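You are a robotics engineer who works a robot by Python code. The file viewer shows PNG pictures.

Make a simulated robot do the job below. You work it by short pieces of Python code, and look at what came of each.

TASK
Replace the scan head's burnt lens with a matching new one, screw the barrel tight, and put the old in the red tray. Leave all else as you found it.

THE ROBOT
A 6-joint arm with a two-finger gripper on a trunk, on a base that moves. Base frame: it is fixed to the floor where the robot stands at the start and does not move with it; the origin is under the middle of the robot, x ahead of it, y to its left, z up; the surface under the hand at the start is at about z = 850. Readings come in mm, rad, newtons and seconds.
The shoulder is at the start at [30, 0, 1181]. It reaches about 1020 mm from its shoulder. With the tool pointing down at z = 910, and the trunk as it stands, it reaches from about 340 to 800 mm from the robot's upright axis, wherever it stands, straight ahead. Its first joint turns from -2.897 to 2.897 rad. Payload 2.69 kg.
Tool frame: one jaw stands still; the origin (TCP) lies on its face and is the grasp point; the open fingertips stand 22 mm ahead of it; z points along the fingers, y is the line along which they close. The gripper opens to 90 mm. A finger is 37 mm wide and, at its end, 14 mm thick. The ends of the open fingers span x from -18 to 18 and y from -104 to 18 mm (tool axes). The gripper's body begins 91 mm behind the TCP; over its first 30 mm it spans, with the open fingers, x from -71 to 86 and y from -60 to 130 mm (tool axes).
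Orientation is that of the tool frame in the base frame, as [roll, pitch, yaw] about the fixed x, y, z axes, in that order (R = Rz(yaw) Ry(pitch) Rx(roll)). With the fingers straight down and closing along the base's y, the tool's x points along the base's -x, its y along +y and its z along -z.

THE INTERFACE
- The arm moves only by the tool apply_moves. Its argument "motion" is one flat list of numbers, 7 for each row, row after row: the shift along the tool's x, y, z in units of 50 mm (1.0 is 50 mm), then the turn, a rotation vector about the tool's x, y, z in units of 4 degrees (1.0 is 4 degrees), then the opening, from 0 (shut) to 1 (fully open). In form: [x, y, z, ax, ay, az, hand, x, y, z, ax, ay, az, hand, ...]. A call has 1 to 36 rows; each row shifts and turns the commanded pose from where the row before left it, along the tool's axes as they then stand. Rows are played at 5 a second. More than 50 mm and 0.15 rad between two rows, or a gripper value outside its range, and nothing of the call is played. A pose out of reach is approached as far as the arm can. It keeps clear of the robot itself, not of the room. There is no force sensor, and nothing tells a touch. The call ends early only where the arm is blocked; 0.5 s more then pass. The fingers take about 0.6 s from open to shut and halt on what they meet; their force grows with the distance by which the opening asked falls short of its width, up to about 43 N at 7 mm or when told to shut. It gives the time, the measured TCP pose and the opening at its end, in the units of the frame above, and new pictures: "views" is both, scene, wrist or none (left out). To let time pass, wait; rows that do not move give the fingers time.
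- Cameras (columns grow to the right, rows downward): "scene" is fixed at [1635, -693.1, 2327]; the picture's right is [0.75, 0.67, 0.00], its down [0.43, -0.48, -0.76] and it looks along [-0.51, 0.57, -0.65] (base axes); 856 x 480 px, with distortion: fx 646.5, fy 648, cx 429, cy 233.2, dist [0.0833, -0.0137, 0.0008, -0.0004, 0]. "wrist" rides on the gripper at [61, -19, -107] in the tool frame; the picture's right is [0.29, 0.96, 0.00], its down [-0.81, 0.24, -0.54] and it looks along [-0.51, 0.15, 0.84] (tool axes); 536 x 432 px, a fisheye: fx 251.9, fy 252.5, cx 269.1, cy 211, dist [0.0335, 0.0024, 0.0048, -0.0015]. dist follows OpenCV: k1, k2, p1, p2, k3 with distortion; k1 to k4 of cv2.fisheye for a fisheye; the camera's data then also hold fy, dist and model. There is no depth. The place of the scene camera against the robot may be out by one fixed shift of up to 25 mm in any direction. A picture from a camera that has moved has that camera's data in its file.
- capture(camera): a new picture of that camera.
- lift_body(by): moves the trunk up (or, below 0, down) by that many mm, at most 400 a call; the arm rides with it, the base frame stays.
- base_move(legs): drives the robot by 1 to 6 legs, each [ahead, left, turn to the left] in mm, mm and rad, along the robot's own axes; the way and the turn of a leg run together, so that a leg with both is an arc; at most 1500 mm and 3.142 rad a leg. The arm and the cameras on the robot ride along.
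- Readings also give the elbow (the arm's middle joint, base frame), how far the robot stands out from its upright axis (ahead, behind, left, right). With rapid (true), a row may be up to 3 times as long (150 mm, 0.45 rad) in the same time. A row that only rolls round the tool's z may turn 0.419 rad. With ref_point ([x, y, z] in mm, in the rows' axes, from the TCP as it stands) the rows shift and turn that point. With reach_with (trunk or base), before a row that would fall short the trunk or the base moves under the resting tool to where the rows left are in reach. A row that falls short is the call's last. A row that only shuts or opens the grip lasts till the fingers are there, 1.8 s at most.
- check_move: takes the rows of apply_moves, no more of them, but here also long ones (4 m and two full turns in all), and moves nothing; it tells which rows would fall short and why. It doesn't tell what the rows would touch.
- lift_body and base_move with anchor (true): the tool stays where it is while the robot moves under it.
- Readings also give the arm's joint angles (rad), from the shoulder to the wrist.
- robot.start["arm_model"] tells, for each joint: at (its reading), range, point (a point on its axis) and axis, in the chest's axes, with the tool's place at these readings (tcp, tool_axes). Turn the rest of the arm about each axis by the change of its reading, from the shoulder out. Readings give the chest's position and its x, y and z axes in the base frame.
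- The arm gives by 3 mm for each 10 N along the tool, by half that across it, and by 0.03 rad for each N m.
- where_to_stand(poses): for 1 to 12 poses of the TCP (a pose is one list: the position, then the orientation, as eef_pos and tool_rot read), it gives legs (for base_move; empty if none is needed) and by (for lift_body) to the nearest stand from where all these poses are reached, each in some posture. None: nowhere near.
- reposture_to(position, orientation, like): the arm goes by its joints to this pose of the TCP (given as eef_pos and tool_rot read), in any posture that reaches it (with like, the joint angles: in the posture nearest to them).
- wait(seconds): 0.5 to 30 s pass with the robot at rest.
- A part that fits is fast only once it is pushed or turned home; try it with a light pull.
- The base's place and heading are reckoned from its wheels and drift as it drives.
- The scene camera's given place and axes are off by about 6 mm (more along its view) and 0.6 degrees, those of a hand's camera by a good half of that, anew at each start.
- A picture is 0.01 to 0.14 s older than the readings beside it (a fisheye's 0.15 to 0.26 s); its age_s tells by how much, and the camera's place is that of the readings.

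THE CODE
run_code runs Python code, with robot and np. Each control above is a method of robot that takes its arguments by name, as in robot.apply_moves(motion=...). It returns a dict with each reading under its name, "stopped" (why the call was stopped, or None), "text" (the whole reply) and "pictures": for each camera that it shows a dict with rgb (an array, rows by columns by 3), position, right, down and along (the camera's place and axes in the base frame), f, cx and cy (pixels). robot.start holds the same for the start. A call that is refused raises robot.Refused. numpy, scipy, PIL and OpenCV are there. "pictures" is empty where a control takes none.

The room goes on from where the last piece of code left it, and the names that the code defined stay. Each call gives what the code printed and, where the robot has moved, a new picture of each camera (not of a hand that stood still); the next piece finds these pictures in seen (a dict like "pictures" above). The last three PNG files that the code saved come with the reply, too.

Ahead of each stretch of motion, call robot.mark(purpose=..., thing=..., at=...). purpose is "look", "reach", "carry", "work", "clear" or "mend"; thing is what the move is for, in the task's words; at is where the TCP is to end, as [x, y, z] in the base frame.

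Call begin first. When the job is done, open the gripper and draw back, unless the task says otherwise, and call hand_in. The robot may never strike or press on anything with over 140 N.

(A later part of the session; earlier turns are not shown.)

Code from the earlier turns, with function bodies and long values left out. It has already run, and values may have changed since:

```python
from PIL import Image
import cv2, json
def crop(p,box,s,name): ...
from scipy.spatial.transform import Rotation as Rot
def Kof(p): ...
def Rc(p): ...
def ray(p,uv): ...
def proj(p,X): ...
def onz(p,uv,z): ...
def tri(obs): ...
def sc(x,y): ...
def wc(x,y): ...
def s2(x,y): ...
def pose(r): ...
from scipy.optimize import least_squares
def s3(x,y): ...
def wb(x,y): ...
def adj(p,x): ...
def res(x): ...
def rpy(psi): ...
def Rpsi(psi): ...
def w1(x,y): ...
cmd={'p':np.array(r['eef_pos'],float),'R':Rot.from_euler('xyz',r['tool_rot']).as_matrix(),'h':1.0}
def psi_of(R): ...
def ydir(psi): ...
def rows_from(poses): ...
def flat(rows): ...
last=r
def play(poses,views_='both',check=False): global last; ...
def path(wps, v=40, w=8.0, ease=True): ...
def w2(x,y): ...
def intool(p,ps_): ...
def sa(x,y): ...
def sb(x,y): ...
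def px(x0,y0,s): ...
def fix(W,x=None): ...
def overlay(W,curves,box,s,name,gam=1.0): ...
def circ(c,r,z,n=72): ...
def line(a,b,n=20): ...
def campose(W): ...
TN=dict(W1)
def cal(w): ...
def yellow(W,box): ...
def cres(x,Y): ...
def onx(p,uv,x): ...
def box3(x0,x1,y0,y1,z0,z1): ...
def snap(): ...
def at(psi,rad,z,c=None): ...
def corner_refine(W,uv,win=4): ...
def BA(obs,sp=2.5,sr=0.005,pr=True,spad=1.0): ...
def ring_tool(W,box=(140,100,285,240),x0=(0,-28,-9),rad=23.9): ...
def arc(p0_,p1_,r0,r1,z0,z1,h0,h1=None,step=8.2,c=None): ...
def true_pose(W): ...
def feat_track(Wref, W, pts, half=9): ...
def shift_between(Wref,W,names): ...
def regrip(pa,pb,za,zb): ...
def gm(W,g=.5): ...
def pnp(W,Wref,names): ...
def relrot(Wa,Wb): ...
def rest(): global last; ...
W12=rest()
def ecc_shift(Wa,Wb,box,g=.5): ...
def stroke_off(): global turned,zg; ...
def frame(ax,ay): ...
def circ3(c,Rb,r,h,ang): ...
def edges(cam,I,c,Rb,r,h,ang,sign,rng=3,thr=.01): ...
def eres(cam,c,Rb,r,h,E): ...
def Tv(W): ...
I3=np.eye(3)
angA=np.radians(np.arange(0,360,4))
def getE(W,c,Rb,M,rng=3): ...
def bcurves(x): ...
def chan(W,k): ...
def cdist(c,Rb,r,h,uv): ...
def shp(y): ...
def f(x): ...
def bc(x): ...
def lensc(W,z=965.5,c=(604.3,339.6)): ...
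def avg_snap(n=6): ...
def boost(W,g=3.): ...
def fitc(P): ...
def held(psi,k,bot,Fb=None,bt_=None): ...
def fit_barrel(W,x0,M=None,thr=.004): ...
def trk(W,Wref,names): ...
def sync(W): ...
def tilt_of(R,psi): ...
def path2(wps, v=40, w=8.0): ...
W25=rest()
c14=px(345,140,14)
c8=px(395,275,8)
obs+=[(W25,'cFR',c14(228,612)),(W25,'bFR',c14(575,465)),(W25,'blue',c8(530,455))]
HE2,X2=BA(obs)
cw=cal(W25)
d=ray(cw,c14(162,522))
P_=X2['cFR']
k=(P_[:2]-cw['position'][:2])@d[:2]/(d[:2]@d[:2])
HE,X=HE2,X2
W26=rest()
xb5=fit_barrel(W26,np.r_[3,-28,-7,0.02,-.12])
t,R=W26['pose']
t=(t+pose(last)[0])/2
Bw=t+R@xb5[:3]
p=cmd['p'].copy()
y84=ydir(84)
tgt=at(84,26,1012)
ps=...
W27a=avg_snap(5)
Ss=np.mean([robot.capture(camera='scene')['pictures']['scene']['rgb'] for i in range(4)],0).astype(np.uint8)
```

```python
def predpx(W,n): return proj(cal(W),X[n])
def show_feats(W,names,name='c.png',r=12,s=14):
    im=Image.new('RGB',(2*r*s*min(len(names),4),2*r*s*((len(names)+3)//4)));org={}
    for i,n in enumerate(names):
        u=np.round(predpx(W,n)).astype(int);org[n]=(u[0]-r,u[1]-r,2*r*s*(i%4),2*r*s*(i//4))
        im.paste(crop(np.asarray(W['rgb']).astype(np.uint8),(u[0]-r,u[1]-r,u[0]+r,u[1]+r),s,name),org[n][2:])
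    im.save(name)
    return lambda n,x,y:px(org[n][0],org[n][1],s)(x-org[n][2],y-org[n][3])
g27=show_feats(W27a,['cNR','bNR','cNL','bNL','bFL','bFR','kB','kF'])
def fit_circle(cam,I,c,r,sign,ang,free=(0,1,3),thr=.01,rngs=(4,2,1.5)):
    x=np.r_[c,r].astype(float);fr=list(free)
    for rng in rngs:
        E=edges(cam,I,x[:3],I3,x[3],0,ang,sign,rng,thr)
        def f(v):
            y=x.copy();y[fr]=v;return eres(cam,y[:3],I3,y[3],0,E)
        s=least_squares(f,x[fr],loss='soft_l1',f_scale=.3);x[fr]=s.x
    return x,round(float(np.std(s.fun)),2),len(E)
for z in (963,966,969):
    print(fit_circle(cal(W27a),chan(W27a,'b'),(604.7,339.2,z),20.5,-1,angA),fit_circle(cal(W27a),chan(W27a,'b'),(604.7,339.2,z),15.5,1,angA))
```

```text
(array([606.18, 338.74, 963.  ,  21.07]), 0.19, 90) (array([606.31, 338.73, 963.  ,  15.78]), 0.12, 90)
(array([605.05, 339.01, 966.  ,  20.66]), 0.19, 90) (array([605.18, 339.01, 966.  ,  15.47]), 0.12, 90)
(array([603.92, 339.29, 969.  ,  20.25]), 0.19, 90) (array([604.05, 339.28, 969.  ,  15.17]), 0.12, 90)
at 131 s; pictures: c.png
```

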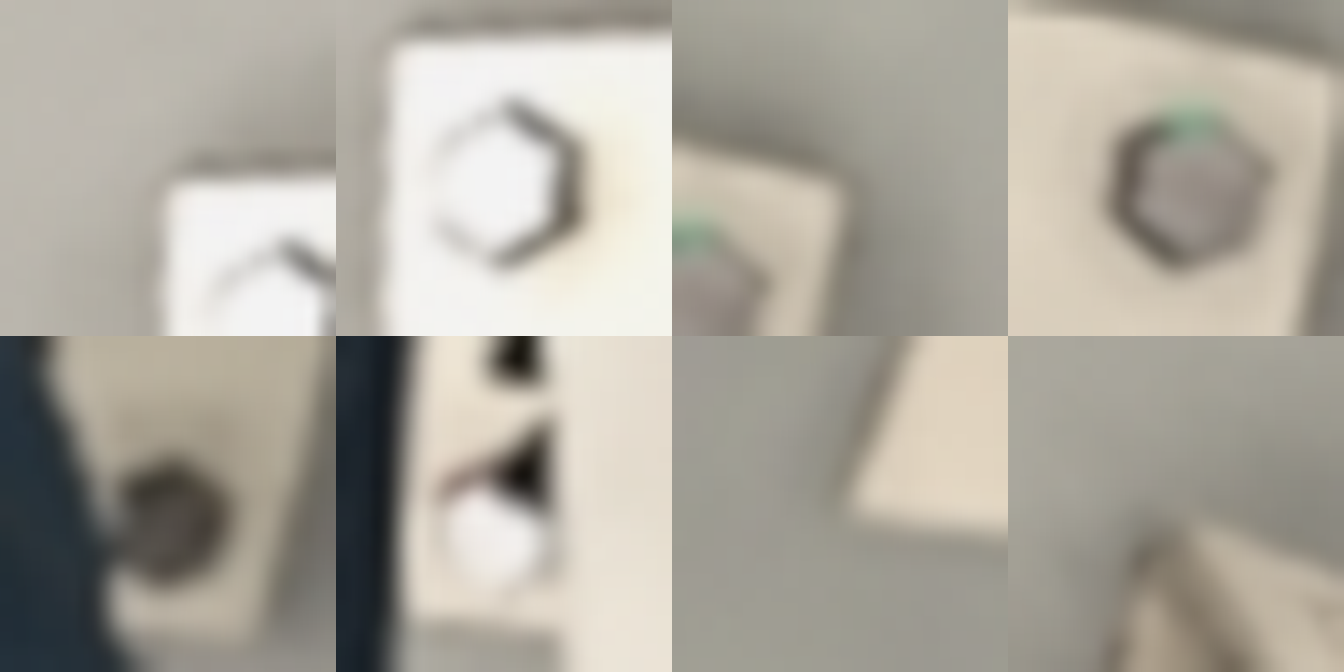

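```python
W27a['cmd']=dict(cmd)
obs+=[(W27a,n,g27(n,*u)) for n,u in [('cNR',(163,180)),('bNR',(498,188)),('cNL',(848,180)),('bNL',(1197,195)),('bFL',(168,528)),('bFR',(495,538)),('kB',(843,518)),('kF',(1190,518))]]
HE,X=BA(obs);T=fix(TN)
ctr=np.mean([X[n] for n in('bFL','bFR','bNL','bNR')],0);print('plate centre',ctr)
cw=cal(W27a)
for z in (964,966,968):
    print(fit_circle(cw,chan(W27a,'b'),(604.7,339.2,z),20.5,-1,angA))
cv=[(circ(ctr,20.5,966),'red'),(circ(ctr,20.5,950),'yellow'),(circ(ctr,23,950),'cyan'),(circ(ctr,23,937.5),'lime')]
overlay(cw,cv,(185,100,275,195),11,'a.png',.5)
```

```text
HE [-4.05 -0.13  1.95] [-0.74  0.25 -0.32] sd [0.59 0.32 1.48] [0.09 0.13 0.17] cost 56.63322967706028 pad [ 14.8  21.8 -47.4] [-3.78  0.07 -0.46  0.15 -0.33 -0.57 -0.17  0.59]
bFL [662.44 430.63 864.98] [0.5  0.47 1.67]
bFR [673.73 254.91 865.07] [0.43 0.44 1.64]
bNL [537.09 422.61 864.87] [0.47 0.47 1.69]
bNR [548.27 246.6  864.17] [0.48 0.7  1.88]
blue [825.09 445.32 879.48] [0.98 0.88 1.9 ]
burn [604.85 339.08 965.63] [0.43 0.4  1.92]
cFL [673.43 442.99 860.54] [0.54 0.54 1.7 ]
cFR [685.37 244.3  860.59] [0.48 0.47 1.66]
cNL [525.24 432.96 861.23] [0.5  0.5  1.69]
cNR [538.15 235.41 860.94] [0.51 0.77 1.9 ]
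kB [690.87 522.32 853.05] [1.08 1.28 2.54]
kF [497.28 509.38 859.33] [0.7  0.72 1.76]
px rms 0.216474658516405
[[-0.23  0.47  0.42 -0.02  0.01  0.13]
 [ 1.06 -0.18 -0.35 -0.13 -0.1   0.06]
 [-0.17 -1.18  0.45 -0.06 -0.07  0.27]
 [ 0.55 -0.6   0.82 -0.03 -0.09 -0.14]
 [ 1.08 -0.29 -0.03 -0.03 -0.09 -0.31]
 [-0.38  0.16 -0.53  0.07  0.12 -0.12]
 [-0.41  0.87  0.5   0.05  0.04  0.1 ]
 [-1.03  0.97  0.05 -0.02  0.04  0.08]
 [-0.46 -0.22 -1.33  0.07  0.01 -0.02]]
plate centre [605.38 338.69 864.77]
(array([604.76, 338.82, 964.  ,  20.75]), 0.19, 90)
(array([604.01, 339.  , 966.  ,  20.48]), 0.19, 90)
(array([603.26, 339.19, 968.  ,  20.2 ]), 0.2, 90)
at 131 s; pictures: a.png
```

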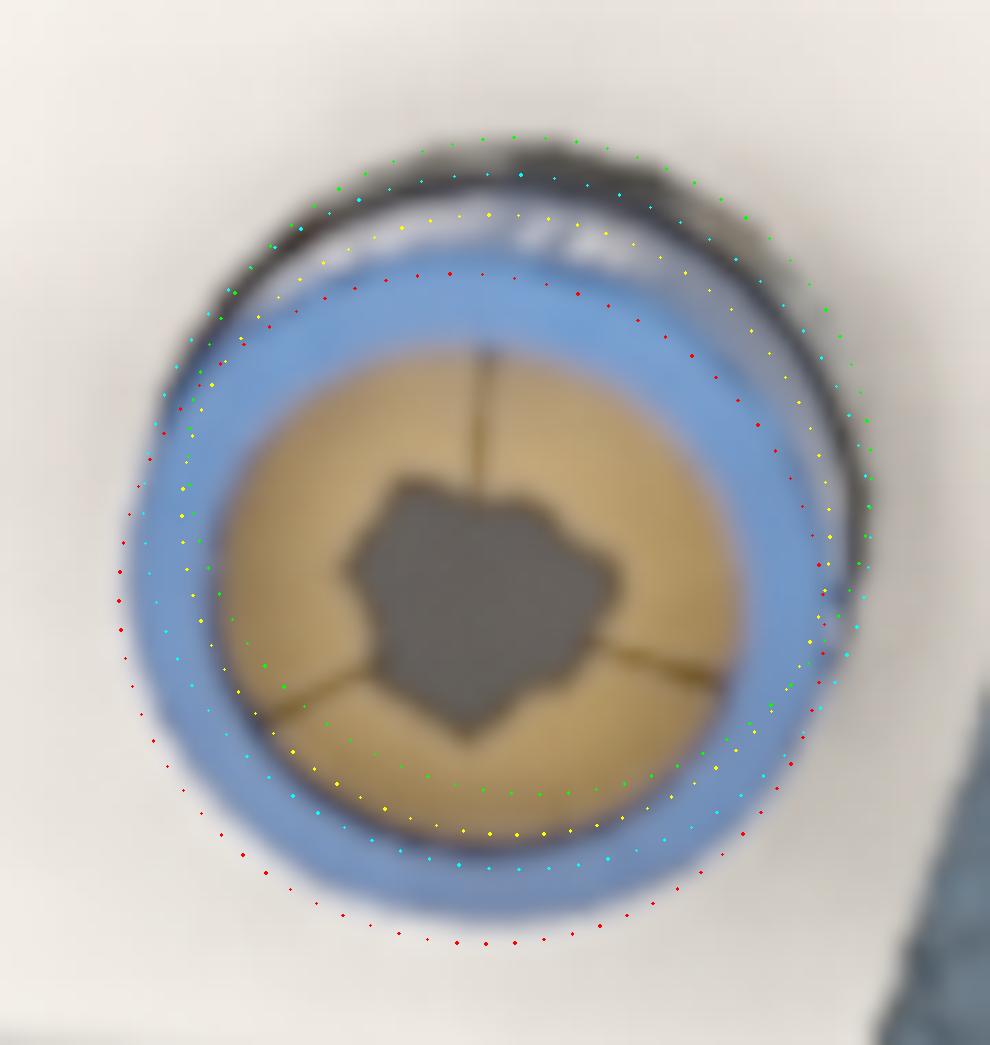

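```python
C=np.array([605.0,339.0,0])
ps=path2([(cmd['p'],84,.66),(at(84,24.5,990),84,.62),(at(84,23.5,977),84,.58),(at(84,21,974),84,.54)],v=16)
ps+=[(at(84,20.8,974),Rpsi(84),.39)]
play(ps,'none');W28=rest();W28a=avg_snap(4)
def lens_tool(W,c0=(0,-20.7,8),free=(0,1,2),r=20.6):
    ang=np.radians(np.r_[np.arange(110,251,4),np.arange(-60,61,4)])
    a=fit_circle(T,chan(W,'b'),c0,r,-1,ang,free,rngs=(6,3,1.5));b=fit_circle(T,chan(W,'b'),a[0][:3],15.45,1,angA,free);print('outer',a,'inner',b);return b[0][:3]
l28=lens_tool(W28a)
t,R=W28['pose'];print(t+R@l28)
overlay(Tv(W28a),[(circ(l28,15.45,l28[2]),'red'),(circ(l28,20.6,l28[2]),'red')],(150,100,300,240),7,'a.png',.6)
```

```text
t 132.6 pos [607.1 359.5 972.5] err [-0.07 -0.19 -1.5 ] psi 84.1 roterr [0.13 0.33 0.12] gap 40.4 q [-0.07, 0.504, 0.0, 2.112, 0.003, 0.525, 0.166]
rest [607.1 359.3 972.5] err [-0.07 -0.39 -1.5 ] [-0.32  0.03  0.12] gap 40.4
campose [607.49 358.93 972.95] err [ 0.32 -0.76 -1.05] [-0.28 -0.1  -0.04]
outer (array([ -0.18, -21.36,   7.21,  20.6 ]), 0.34, 67) inner (array([ -0.54, -21.34,   7.61,  15.45]), 0.24, 90)
[605.8  337.61 965.44]
at 133 s; pictures: scene, wrist, a.png
```

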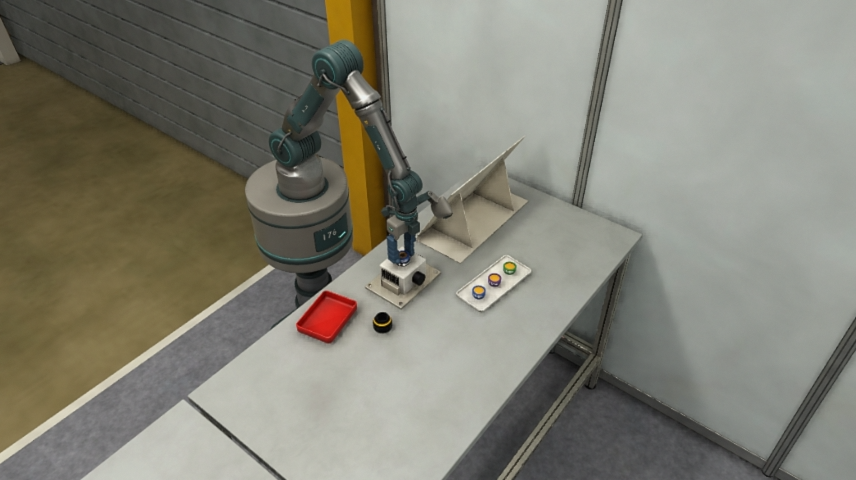

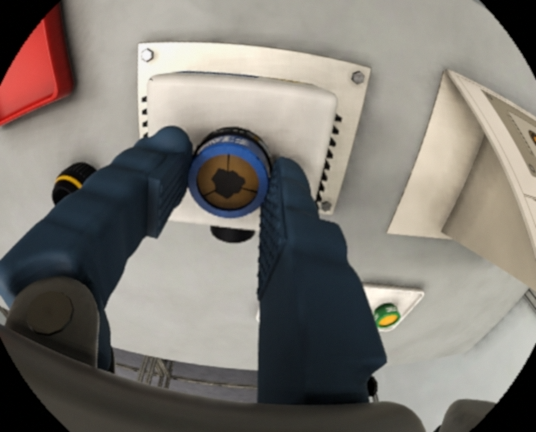

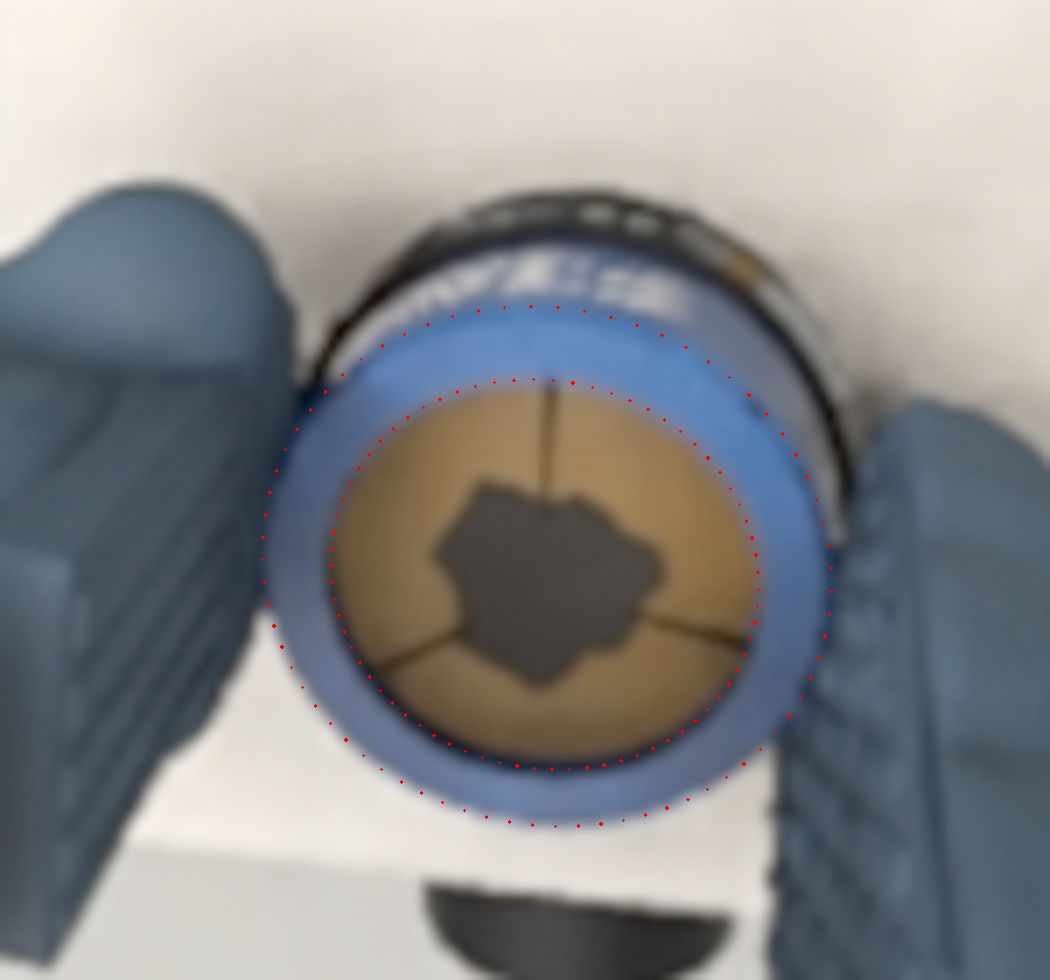

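```python
seat_ref=dict(W=W28a,cmd=dict(cmd),lens=l28.copy(),meas=(pose(last)[0]+W28['pose'][0])/2)
p=cmd['p'].copy()
Rt=np.array([548,69,0.])
tgt=at(84,21,896,Rt)
ps=[(p+[0,0,dz],Rpsi(84),.39) for dz in (2,6,12)]
ps+=path2([(p+[0,0,12],84,.39),(p+[0,-2,30],84,.39),([585,265,1000],84,.39),(tgt+[2,10,40],84,.39),(tgt,84,.39)],v=40)
print(len(ps),play(ps,check=True))
robot.mark(purpose='carry',thing='burnt lens',at=list(tgt-[0,0,9]))
play(ps,'none');W29=rest();l29=lens_tool(W29)
Ss=np.mean([robot.capture(camera='scene')['pictures']['scene']['rgb'] for i in range(4)],0).astype(np.uint8)
crop(Ss,(285,235,450,350),7,'b.png');crop(W29,(0,0,536,432),2.4,'a.png')
```

```text
13 every row is in reach
t 136.4 pos [546.5  89.3 894.5] err [-3.7  -0.58 -1.5 ] psi 84.1 roterr [-0.26  0.03  0.12] gap 40.4 q [0.541, 0.686, 0.0, 2.087, -0.01, 0.363, -0.431]
rest [546.8  89.3 894.6] err [-3.4  -0.58 -1.4 ] [-0.26  0.08  0.12] gap 40.4
campose [548.71  90.5  894.83] err [-1.49  0.61 -1.17] [-0.16 -0.05 -0.  ]
outer (array([ -0.11, -21.27,   6.8 ,  20.6 ]), 0.28, 67) inner (array([ -0.63, -21.36,   7.72,  15.45]), 0.25, 90)
at 137 s; pictures: scene, wrist, b.png, a.png
```

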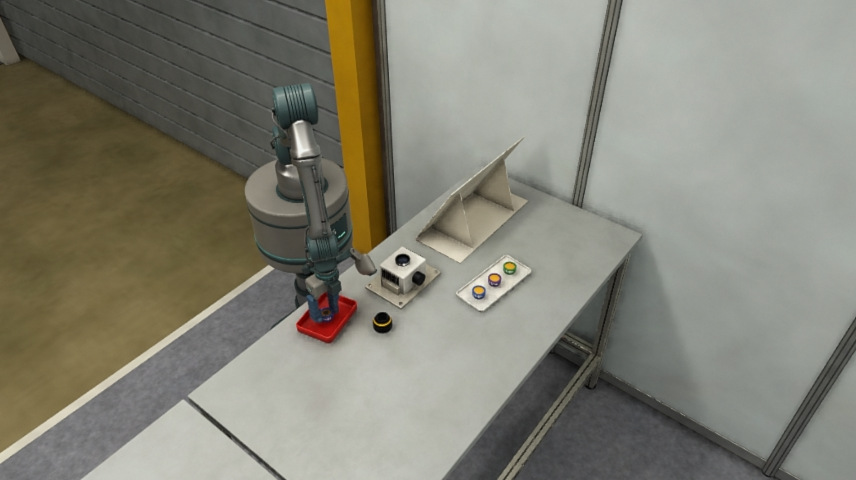

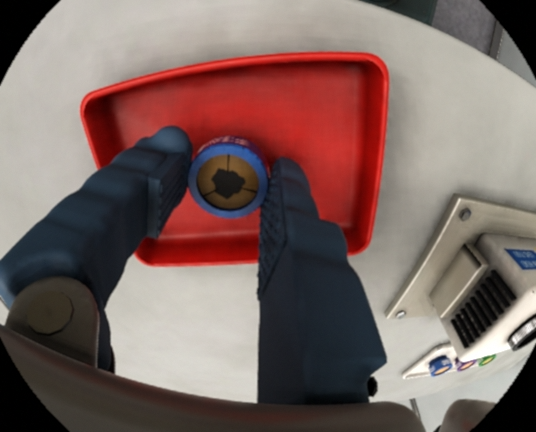

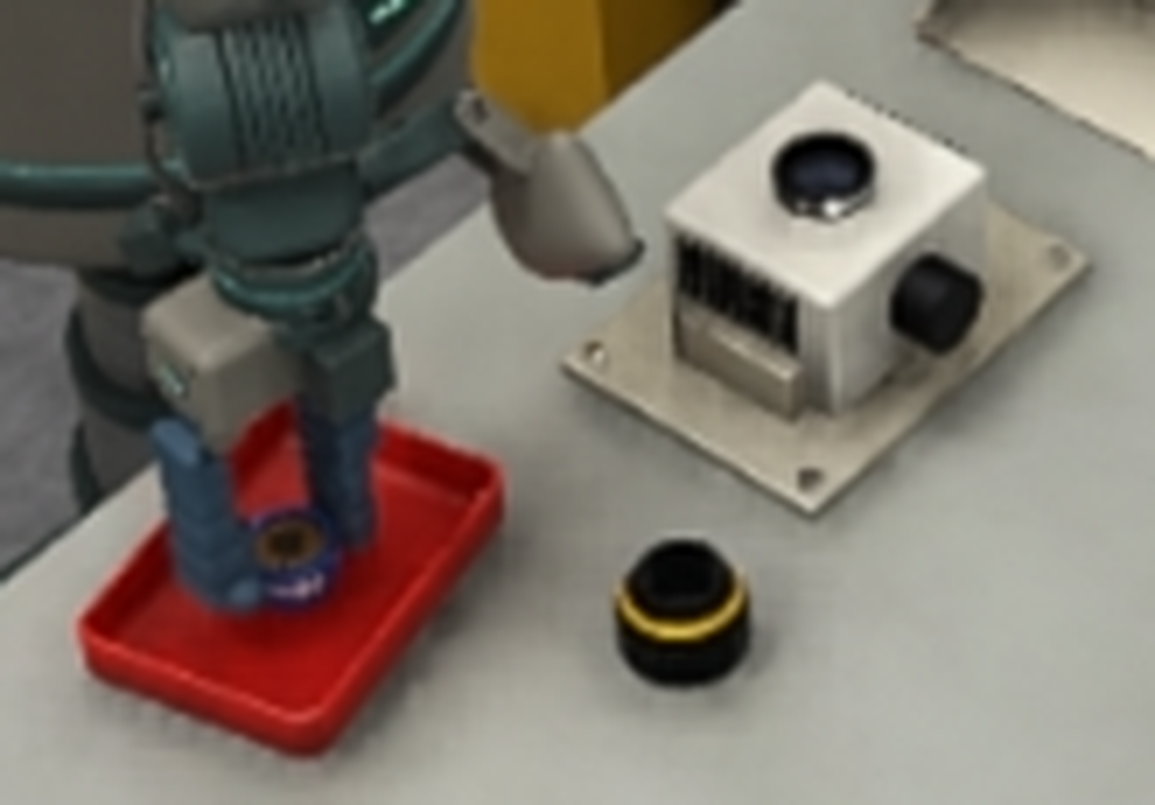

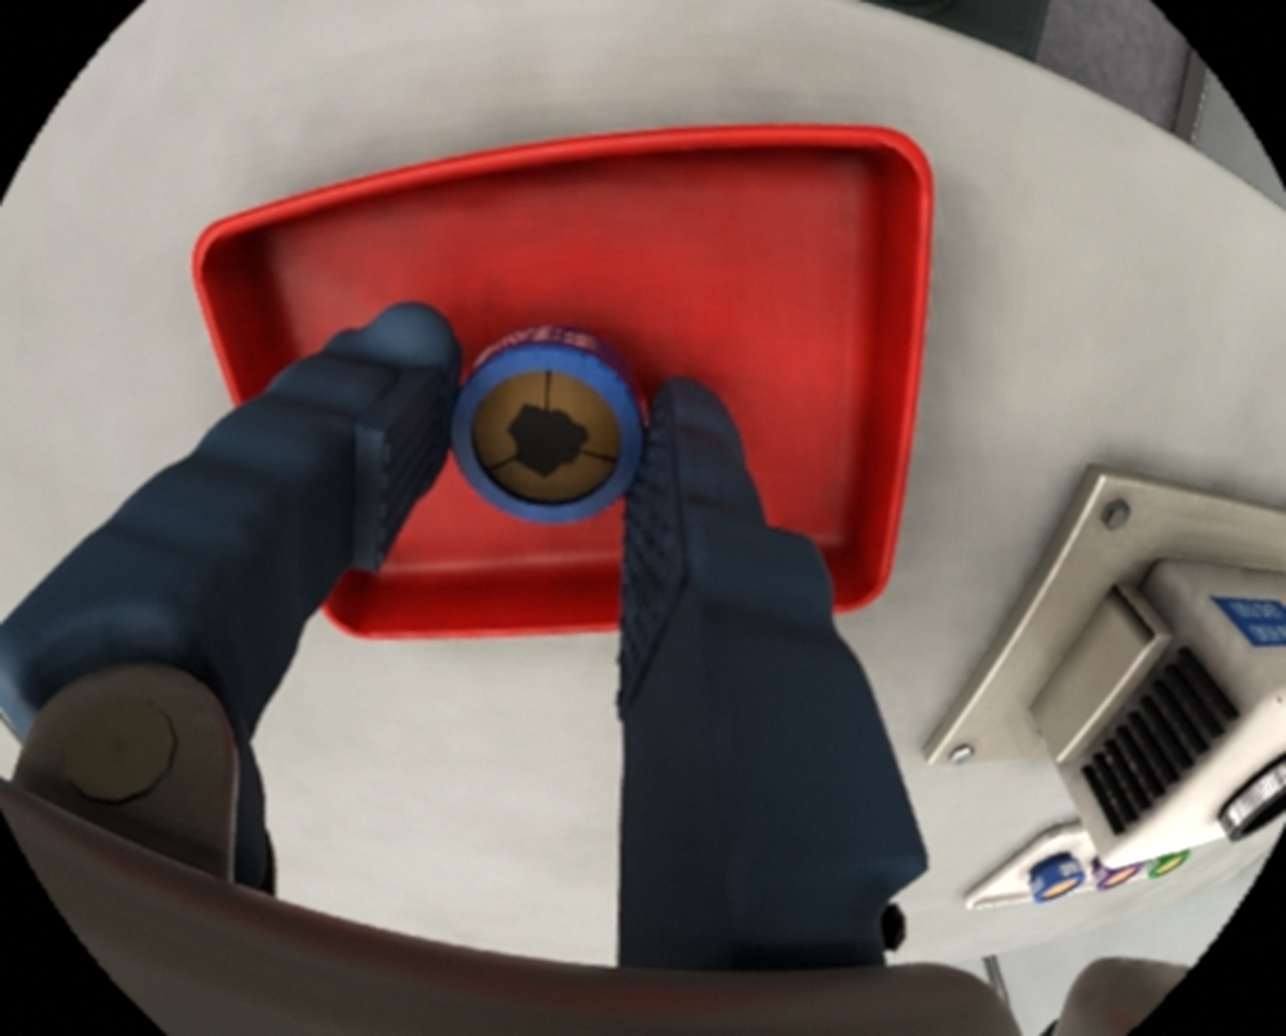

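```python
W29a=avg_snap(8)
def rectify(W,org,ex,ey,w,h,s,name):
    u,v=np.meshgrid(np.arange(w*s)/s,np.arange(h*s)/s)
    P3=np.array(org,float)+u[...,None]*np.array(ex)+v[...,None]*np.array(ey)
    q=proj(cal(W),P3.reshape(-1,3)).reshape(h*s,w*s,2).astype(np.float32)
    o=cv2.remap(np.asarray(W['rgb'],np.float32),q[...,0],q[...,1],cv2.INTER_CUBIC);o=np.clip(o,0,255).astype(np.uint8);Image.fromarray(o).save(name);return o
e=X['bNR']-X['bNL'];e[2]=0;e/=np.linalg.norm(e)
rectify(W29a,[553.4,390,940],e,[0,0,-1],115,80,9,'a.png')
sync(W29);p=cmd['p'].copy()
ps=[(np.r_[p[:2],z],Rpsi(84),.39) for z in (891.5,888.5,886,884.5)]
play(ps,'none');W30=rest();l30=lens_tool(W30)
```

```text
sync [-2.44  0.01 -1.29]
t 137.8 pos [549.7  88.2 887.1] err [ 1.95 -1.7   2.6 ] psi 84.0 roterr [-0.31  0.09  0.01] gap 40.4 q [0.541, 0.705, 0.0, 2.08, -0.014, 0.354, -0.428]
rest [549.8  88.2 887.1] err [ 2.05 -1.7   2.6 ] [-0.31  0.09  0.12] gap 40.4
campose [548.99  88.27 888.04] err [ 1.24 -1.63  3.54] [-0.18  0.02 -0.08]
outer (array([ -0.15, -21.28,   6.83,  20.6 ]), 0.27, 67) inner (array([ -0.7 , -21.37,   7.88,  15.45]), 0.3, 90)
at 138 s; pictures: scene, wrist, a.png
```

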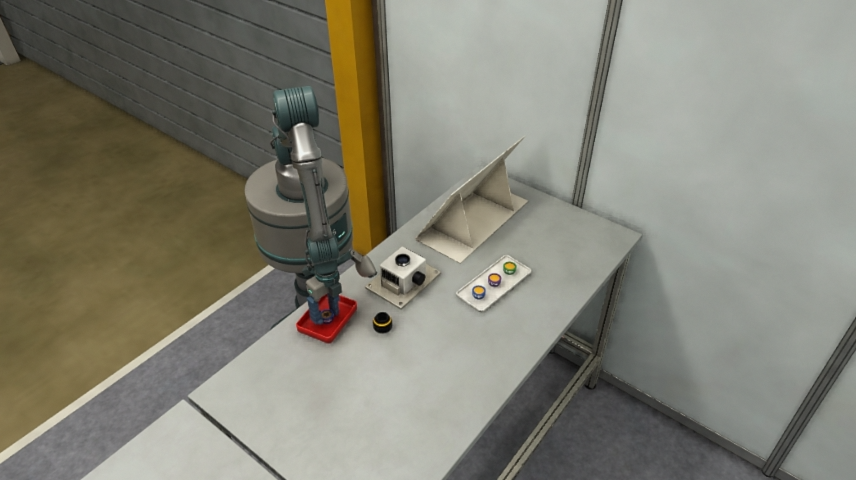

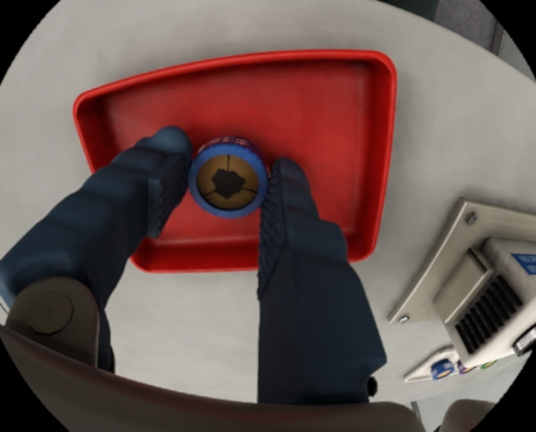

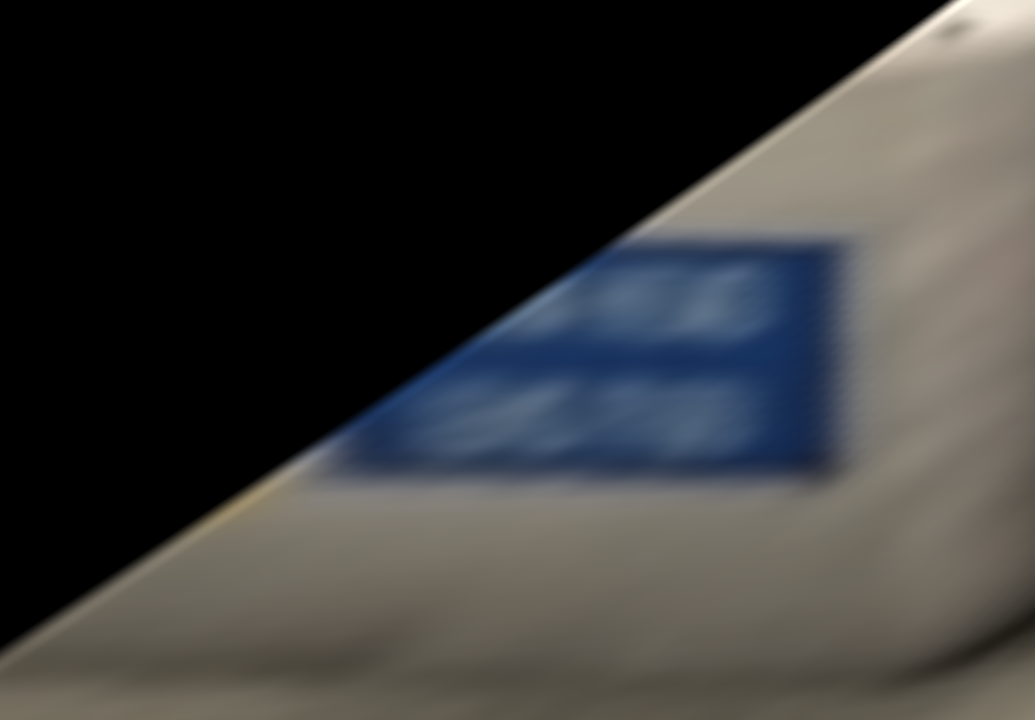

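```python
p=cmd['p'].copy()
robot.mark(purpose='clear',thing='burnt lens',at=list(p+y84*4+[0,0,50]))
ps=[(p+[0,0,2],Rpsi(84),.39),(p+[0,0,2],Rpsi(84),.58),(p+y84*3+[0,0,8],Rpsi(84),.6)]
Ln=np.array([825.1,445.3,0]);tgt=at(84,26,922,Ln)
ps+=path2([(p+y84*3+[0,0,8],84,.6),(p+y84*4+[3,0,45],84,.62),([690,195,968],84,.64),([800,375,962],84,.64),(tgt,84,.64)],v=45)
print(len(ps),play(ps,check=True))
robot.mark(purpose='reach',thing='new lens',at=list(at(84,21,887,Ln)))
play(ps,'none');W31=rest();W31a=avg_snap(5)
crop(W31a['rgb'].astype(np.uint8),(160,80,280,200),9,'a.png')
for z in (877,879.5,882):
    print(fit_circle(cal(W31a),chan(W31a,'b'),(825,445,z),20.6,-1,angA),fit_circle(cal(W31a),chan(W31a,'b'),(825,445,z),15.45,1,angA))
```

```text
16 every row is in reach
t 143.1 pos [829.8 471.3 921.6] err [ 1.98  0.14 -0.4 ] psi 84.1 roterr [-0.08  0.12  0.06] gap 57.1 q [-0.209, 1.021, 0.0, 1.201, 0.0, 0.916, 0.311]
rest [829.8 471.3 921.5] err [ 1.98  0.14 -0.5 ] [-0.08  0.12  0.06] gap 57.1
campose [830.21 470.38 922.51] err [ 2.4  -0.77  0.51] [ 0.04 -0.    0.01]
(array([827.05, 441.94, 877.  ,  21.07]), 0.2, 90) (array([827.1 , 442.04, 877.  ,  15.84]), 0.18, 90)
(array([826.12, 442.2 , 879.5 ,  20.72]), 0.21, 90) (array([826.17, 442.29, 879.5 ,  15.57]), 0.18, 90)
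(array([825.2 , 442.46, 882.  ,  20.37]), 0.21, 90) (array([825.24, 442.55, 882.  ,  15.32]), 0.18, 90)
at 144 s; pictures: scene, wrist, a.png
```

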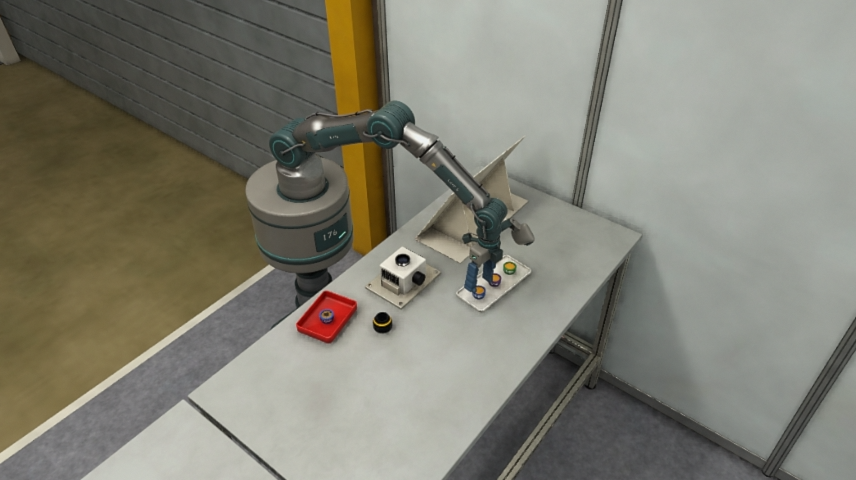

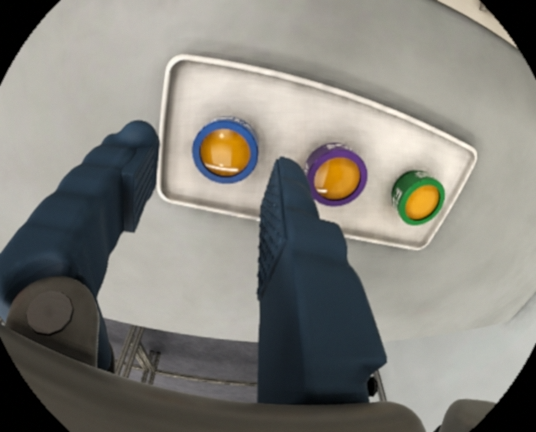

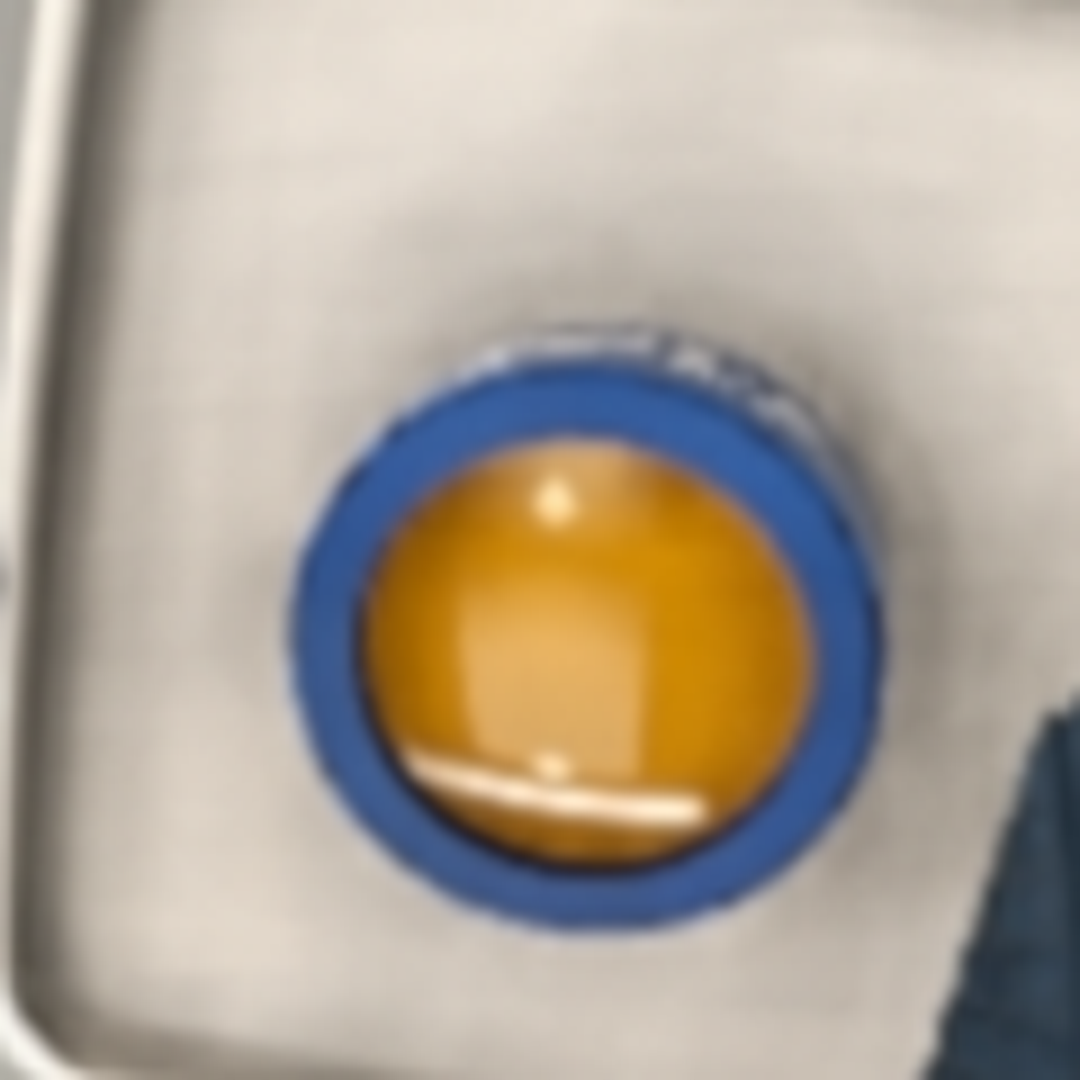

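```python
t,R=W31a['pose'];Lc=fit_circle(cal(W31a),chan(W31a,'b'),(826,442,880),15.45,1,angA)[0][:3]
d=Lc-(t+Rpsi(84)@np.array([-.5,-21.5,7.6]));print(d)
p=cmd['p'].copy();g=p+d
ps=path2([(p,84,.64),(g+y84*3.5+[0,0,16],84,.6),(g+y84*2.5+[0,0,3],84,.56),(g+y84*.3,84,.54)],v=16)+[(g,Rpsi(84),.39)]
play(ps,'none');W32=rest();W32a=avg_snap(4);l32=lens_tool(W32a)
overlay(Tv(W32a),[(circ(l32,15.45,l32[2]),'red'),(circ(l32,20.6,l32[2]),'red')],(150,100,300,240),7,'a.png',.6)
```

```text
[ -2.48  -6.6  -34.91]
t 145.6 pos [826.5 465.1 888. ] err [1.16 0.54 0.91] psi 84.1 roterr [0.17 0.21 0.06] gap 40.2 q [-0.199, 1.065, 0.0, 1.218, 0.003, 0.857, 0.298]
rest [828.  462.8 888.5] err [ 2.66 -1.76  1.41] [0.17 0.21 0.06] gap 40.2
campose [827.1  463.42 887.71] err [ 1.76 -1.13  0.63] [0.06 0.   0.02]
outer (array([ -0.31, -21.31,   6.49,  20.6 ]), 0.33, 67) inner (array([ -1.06, -21.36,   8.01,  15.45]), 0.36, 90)
at 146 s; pictures: scene, wrist, a.png
```

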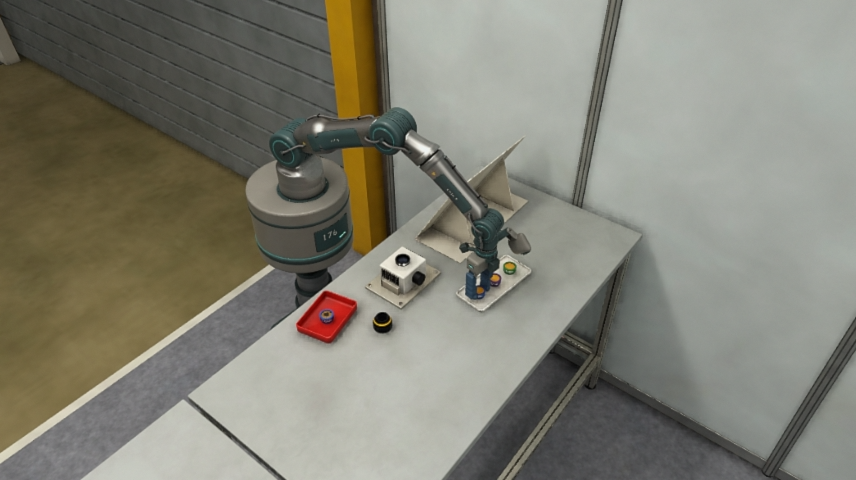

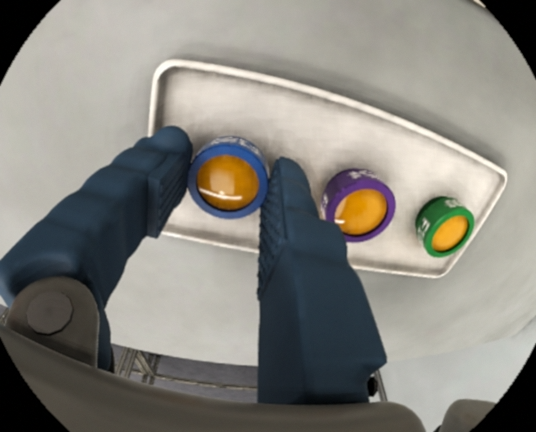

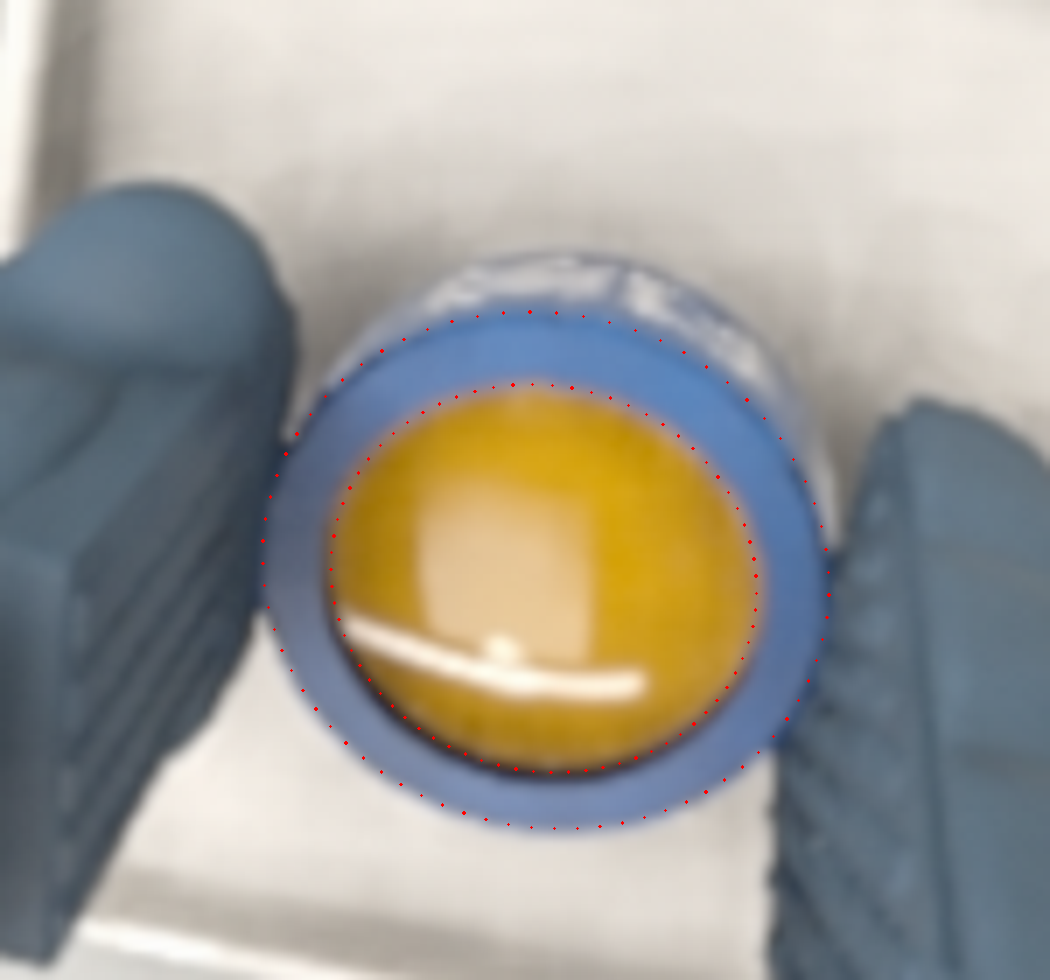

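```python
p=cmd['p'].copy();print(seat_ref['meas'],seat_ref['cmd']['p'])
tgt=np.array([606.6,359.6,990.])
ps=[(p+[0,0,4],Rpsi(84),.39)]+path2([(p+[0,0,4],84,.39),(p+[-3,-5,45],84,.39),([770,378,1000],84,.39),([655,359.6,1008],84,.39),(tgt+[3,0,9],84,.39),(tgt,84,.39)],v=40)
print(len(ps),play(ps,check=True))
robot.mark(purpose='carry',thing='new lens',at=list(seat_ref['meas']))
play(ps,'none');W33=rest();W33a=avg_snap(4);l33=lens_tool(W33a)
def u8(W): q=dict(W);q['rgb']=np.clip(np.round(W['rgb']),0,255).astype(np.uint8);return q
nm=['bNR','bNL','bFL','cNR','cNL']
def pose_px(W,names,Wref):
    # the hand's pose against the plate, from features tracked out of Wref (whose pixels are known)
    u0=np.array([o[2] for n in names for o in obs if o[0] is Wref and o[1]==n])
    P3=np.array([X[n] for n in names]);g=proj(cal(W),P3)-proj(cal(Wref),P3)+u0
    g0=cv2.cvtColor(u8(Wref)['rgb'],cv2.COLOR_RGB2GRAY);g1=cv2.cvtColor(u8(W)['rgb'],cv2.COLOR_RGB2GRAY)
    u1=cv2.calcOpticalFlowPyrLK(g0,g1,u0.astype(np.float32).reshape(-1,1,2),g.astype(np.float32).reshape(-1,1,2),winSize=(13,13),maxLevel=0,flags=cv2.OPTFLOW_USE_INITIAL_FLOW)[0].reshape(-1,2)
    t1,R1=W['pose'];Rq=R1
    def f(e):
        t=t1+e[:3];R=Rot.from_rotvec(e[3:]).as_matrix()@R1
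        return np.r_[((proj(T,(P3-t)@R)-u1)/.25).ravel(),e[:3]/1.5,e[3:]/.002]
    s=least_squares(f,np.zeros(6),loss='soft_l1');return t1+s.x[:3],Rot.from_rotvec(s.x[3:]).as_matrix()@R1,np.abs(s.fun[:2*len(names)]).max()*.25
tA,RA,eA=pose_px(W28a,nm,W27a);tB,RB_,eB=pose_px(W33a,nm,W27a)
print(tA,eA,tB,eB)
lo28=fit_circle(T,chan(W28a,'b'),(0,-21,7),20.6,-1,np.radians(np.r_[np.arange(110,251,4),np.arange(-60,61,4)]),(0,1))[0][:3]
lo33=fit_circle(T,chan(W33a,'b'),(0,-21,7),20.6,-1,np.radians(np.r_[np.arange(110,251,4),np.arange(-60,61,4)]),(0,1))[0][:3]
print('old',tA+RA@(lo28+[0,0,20]),'new',tB+RB_@(lo33+[0,0,20]),lo28,lo33)
crop(gm(u8(W33a),.6),(150,90,300,230),7,'a.png')
```

```text
[607.3  359.12 972.72] [607.17 359.69 974.  ]
11 every row is in reach
t 149.2 pos [608.7 359.6 991. ] err [2.1 0.  1. ] psi 84.1 roterr [0.17 0.21 0.06] gap 40.2 q [-0.068, 0.469, 0.0, 2.105, 0.003, 0.567, 0.166]
rest [608.8 359.5 991.1] err [ 2.2 -0.1  1.1] [0.17 0.21 0.06] gap 40.2
campose [608.18 360.35 990.91] err [1.58 0.75 0.91] [ 0.17  0.02 -0.05]
outer (array([ -0.09, -21.13,   5.88,  20.6 ]), 0.52, 67) inner (array([ -0.94, -21.34,   7.68,  15.45]), 0.29, 90)
[606.24 360.38 973.16] 1.3512786337891498 [607.68 360.3  990.59] 1.8518934779871756
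old [604.19 339.03 946.24] new [606.1  339.19 963.53] [ -0.07 -21.35   7.  ] [ -0.61 -21.25   7.  ]
at 150 s; pictures: scene, wrist, a.png
```

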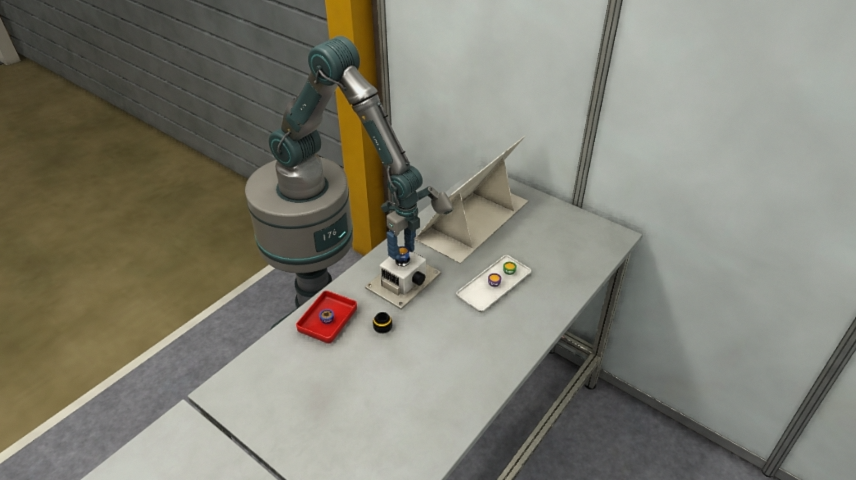

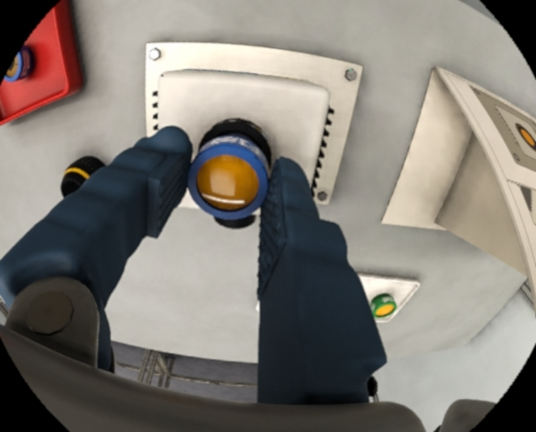

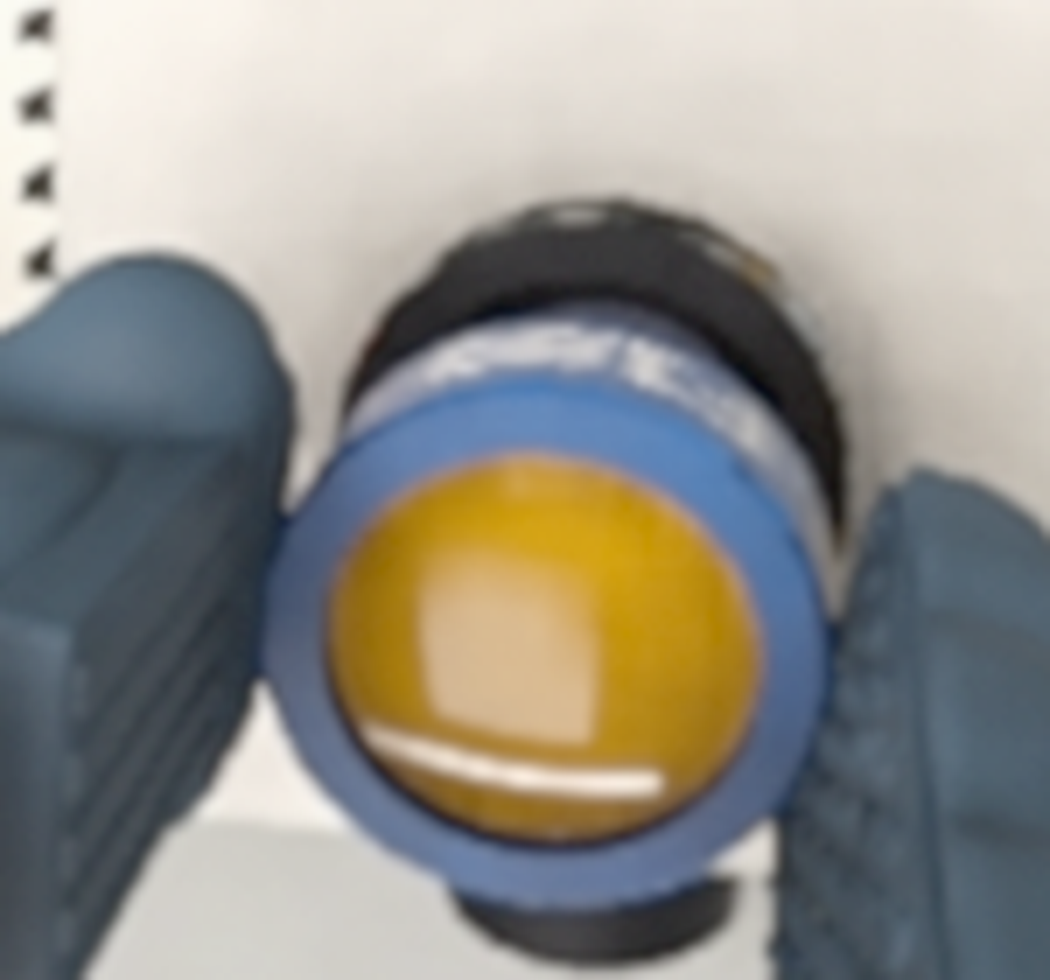

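```python
def collar(W,t,R,zc=937.5,r=22.7):
    c=R.T@(np.array([604.7,339,zc])-t)
    x,e,n=fit_circle(T,chan(W,'g'),c,r,1,np.radians(np.arange(-55,56,3)),(0,1),rngs=(4,2,1.5));return t+R@x[:3],e,n
for W,t,R in((W28a,tA,RA),(W33a,tB,RB_),(W27a,*true_pose(W27a))): print(collar(W,t,R))
nm2=['bNR','bNL','cNR','cNL']
for W in (W28a,W33a): print(pose_px(W,nm2,W27a)[::2],pose_px(W,nm,W12)[::2])
```

```text
(array([605.26, 338.84, 937.5 ]), 0.36, 35)
(array([605.2 , 338.54, 937.5 ]), 0.42, 33)
(array([605.19, 338.4 , 937.5 ]), 0.4, 34)
(array([606.35, 360.18, 972.68]), np.float64(0.5895313560743887)) (array([606.55, 360.43, 972.95]), np.float64(0.8675025914607772))
(array([607.82, 360.03, 990.34]), np.float64(0.4307970200346176)) (array([608.02, 360.36, 990.32]), np.float64(1.4767158152934599))
at 150 s; pictures: none, as the robot has not moved
```

```python
p=cmd['p']+[-1.8,-.1,0]
ps=[(np.r_[p[:2],z],Rpsi(84),.39) for z in (988,985,982,979,976,973,970.5)]
play(ps,'none');W34=rest();W34a=avg_snap(4);l34=lens_tool(W34a)
tC,RC,eC=pose_px(W34a,nm2,W27a);print(tC,eC,'old seated at',pose_px(W28a,nm2,W27a)[0])
im=Image.new('RGB',(1500,800))
for i,W in enumerate((W28a,W34a)): im.paste(crop(gm(u8(W),.6),(150,90,300,250),5,'a.png'),(750*i,0))
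im.save('a.png')
```

```text
t 151.6 pos [606.5 359.5 972.9] err [1.7 0.  2.4] psi 84.1 roterr [0.17 0.21 0.06] gap 40.2 q [-0.068, 0.508, 0.0, 2.112, 0.003, 0.524, 0.168]
rest [606.5 359.6 972.9] err [1.7 0.1 2.4] [0.05 0.17 0.06] gap 40.2
campose [607.45 358.71 973.07] err [ 2.65 -0.79  2.57] [ 0.1  -0.13  0.03]
outer (array([ -0.14, -21.35,   6.32,  20.6 ]), 0.35, 67) inner (array([ -0.93, -21.36,   7.62,  15.45]), 0.29, 90)
[606.73 359.84 972.14] 0.5572574158807129 old seated at [606.35 360.18 972.68]
at 152 s; pictures: scene, wrist, a.png
```

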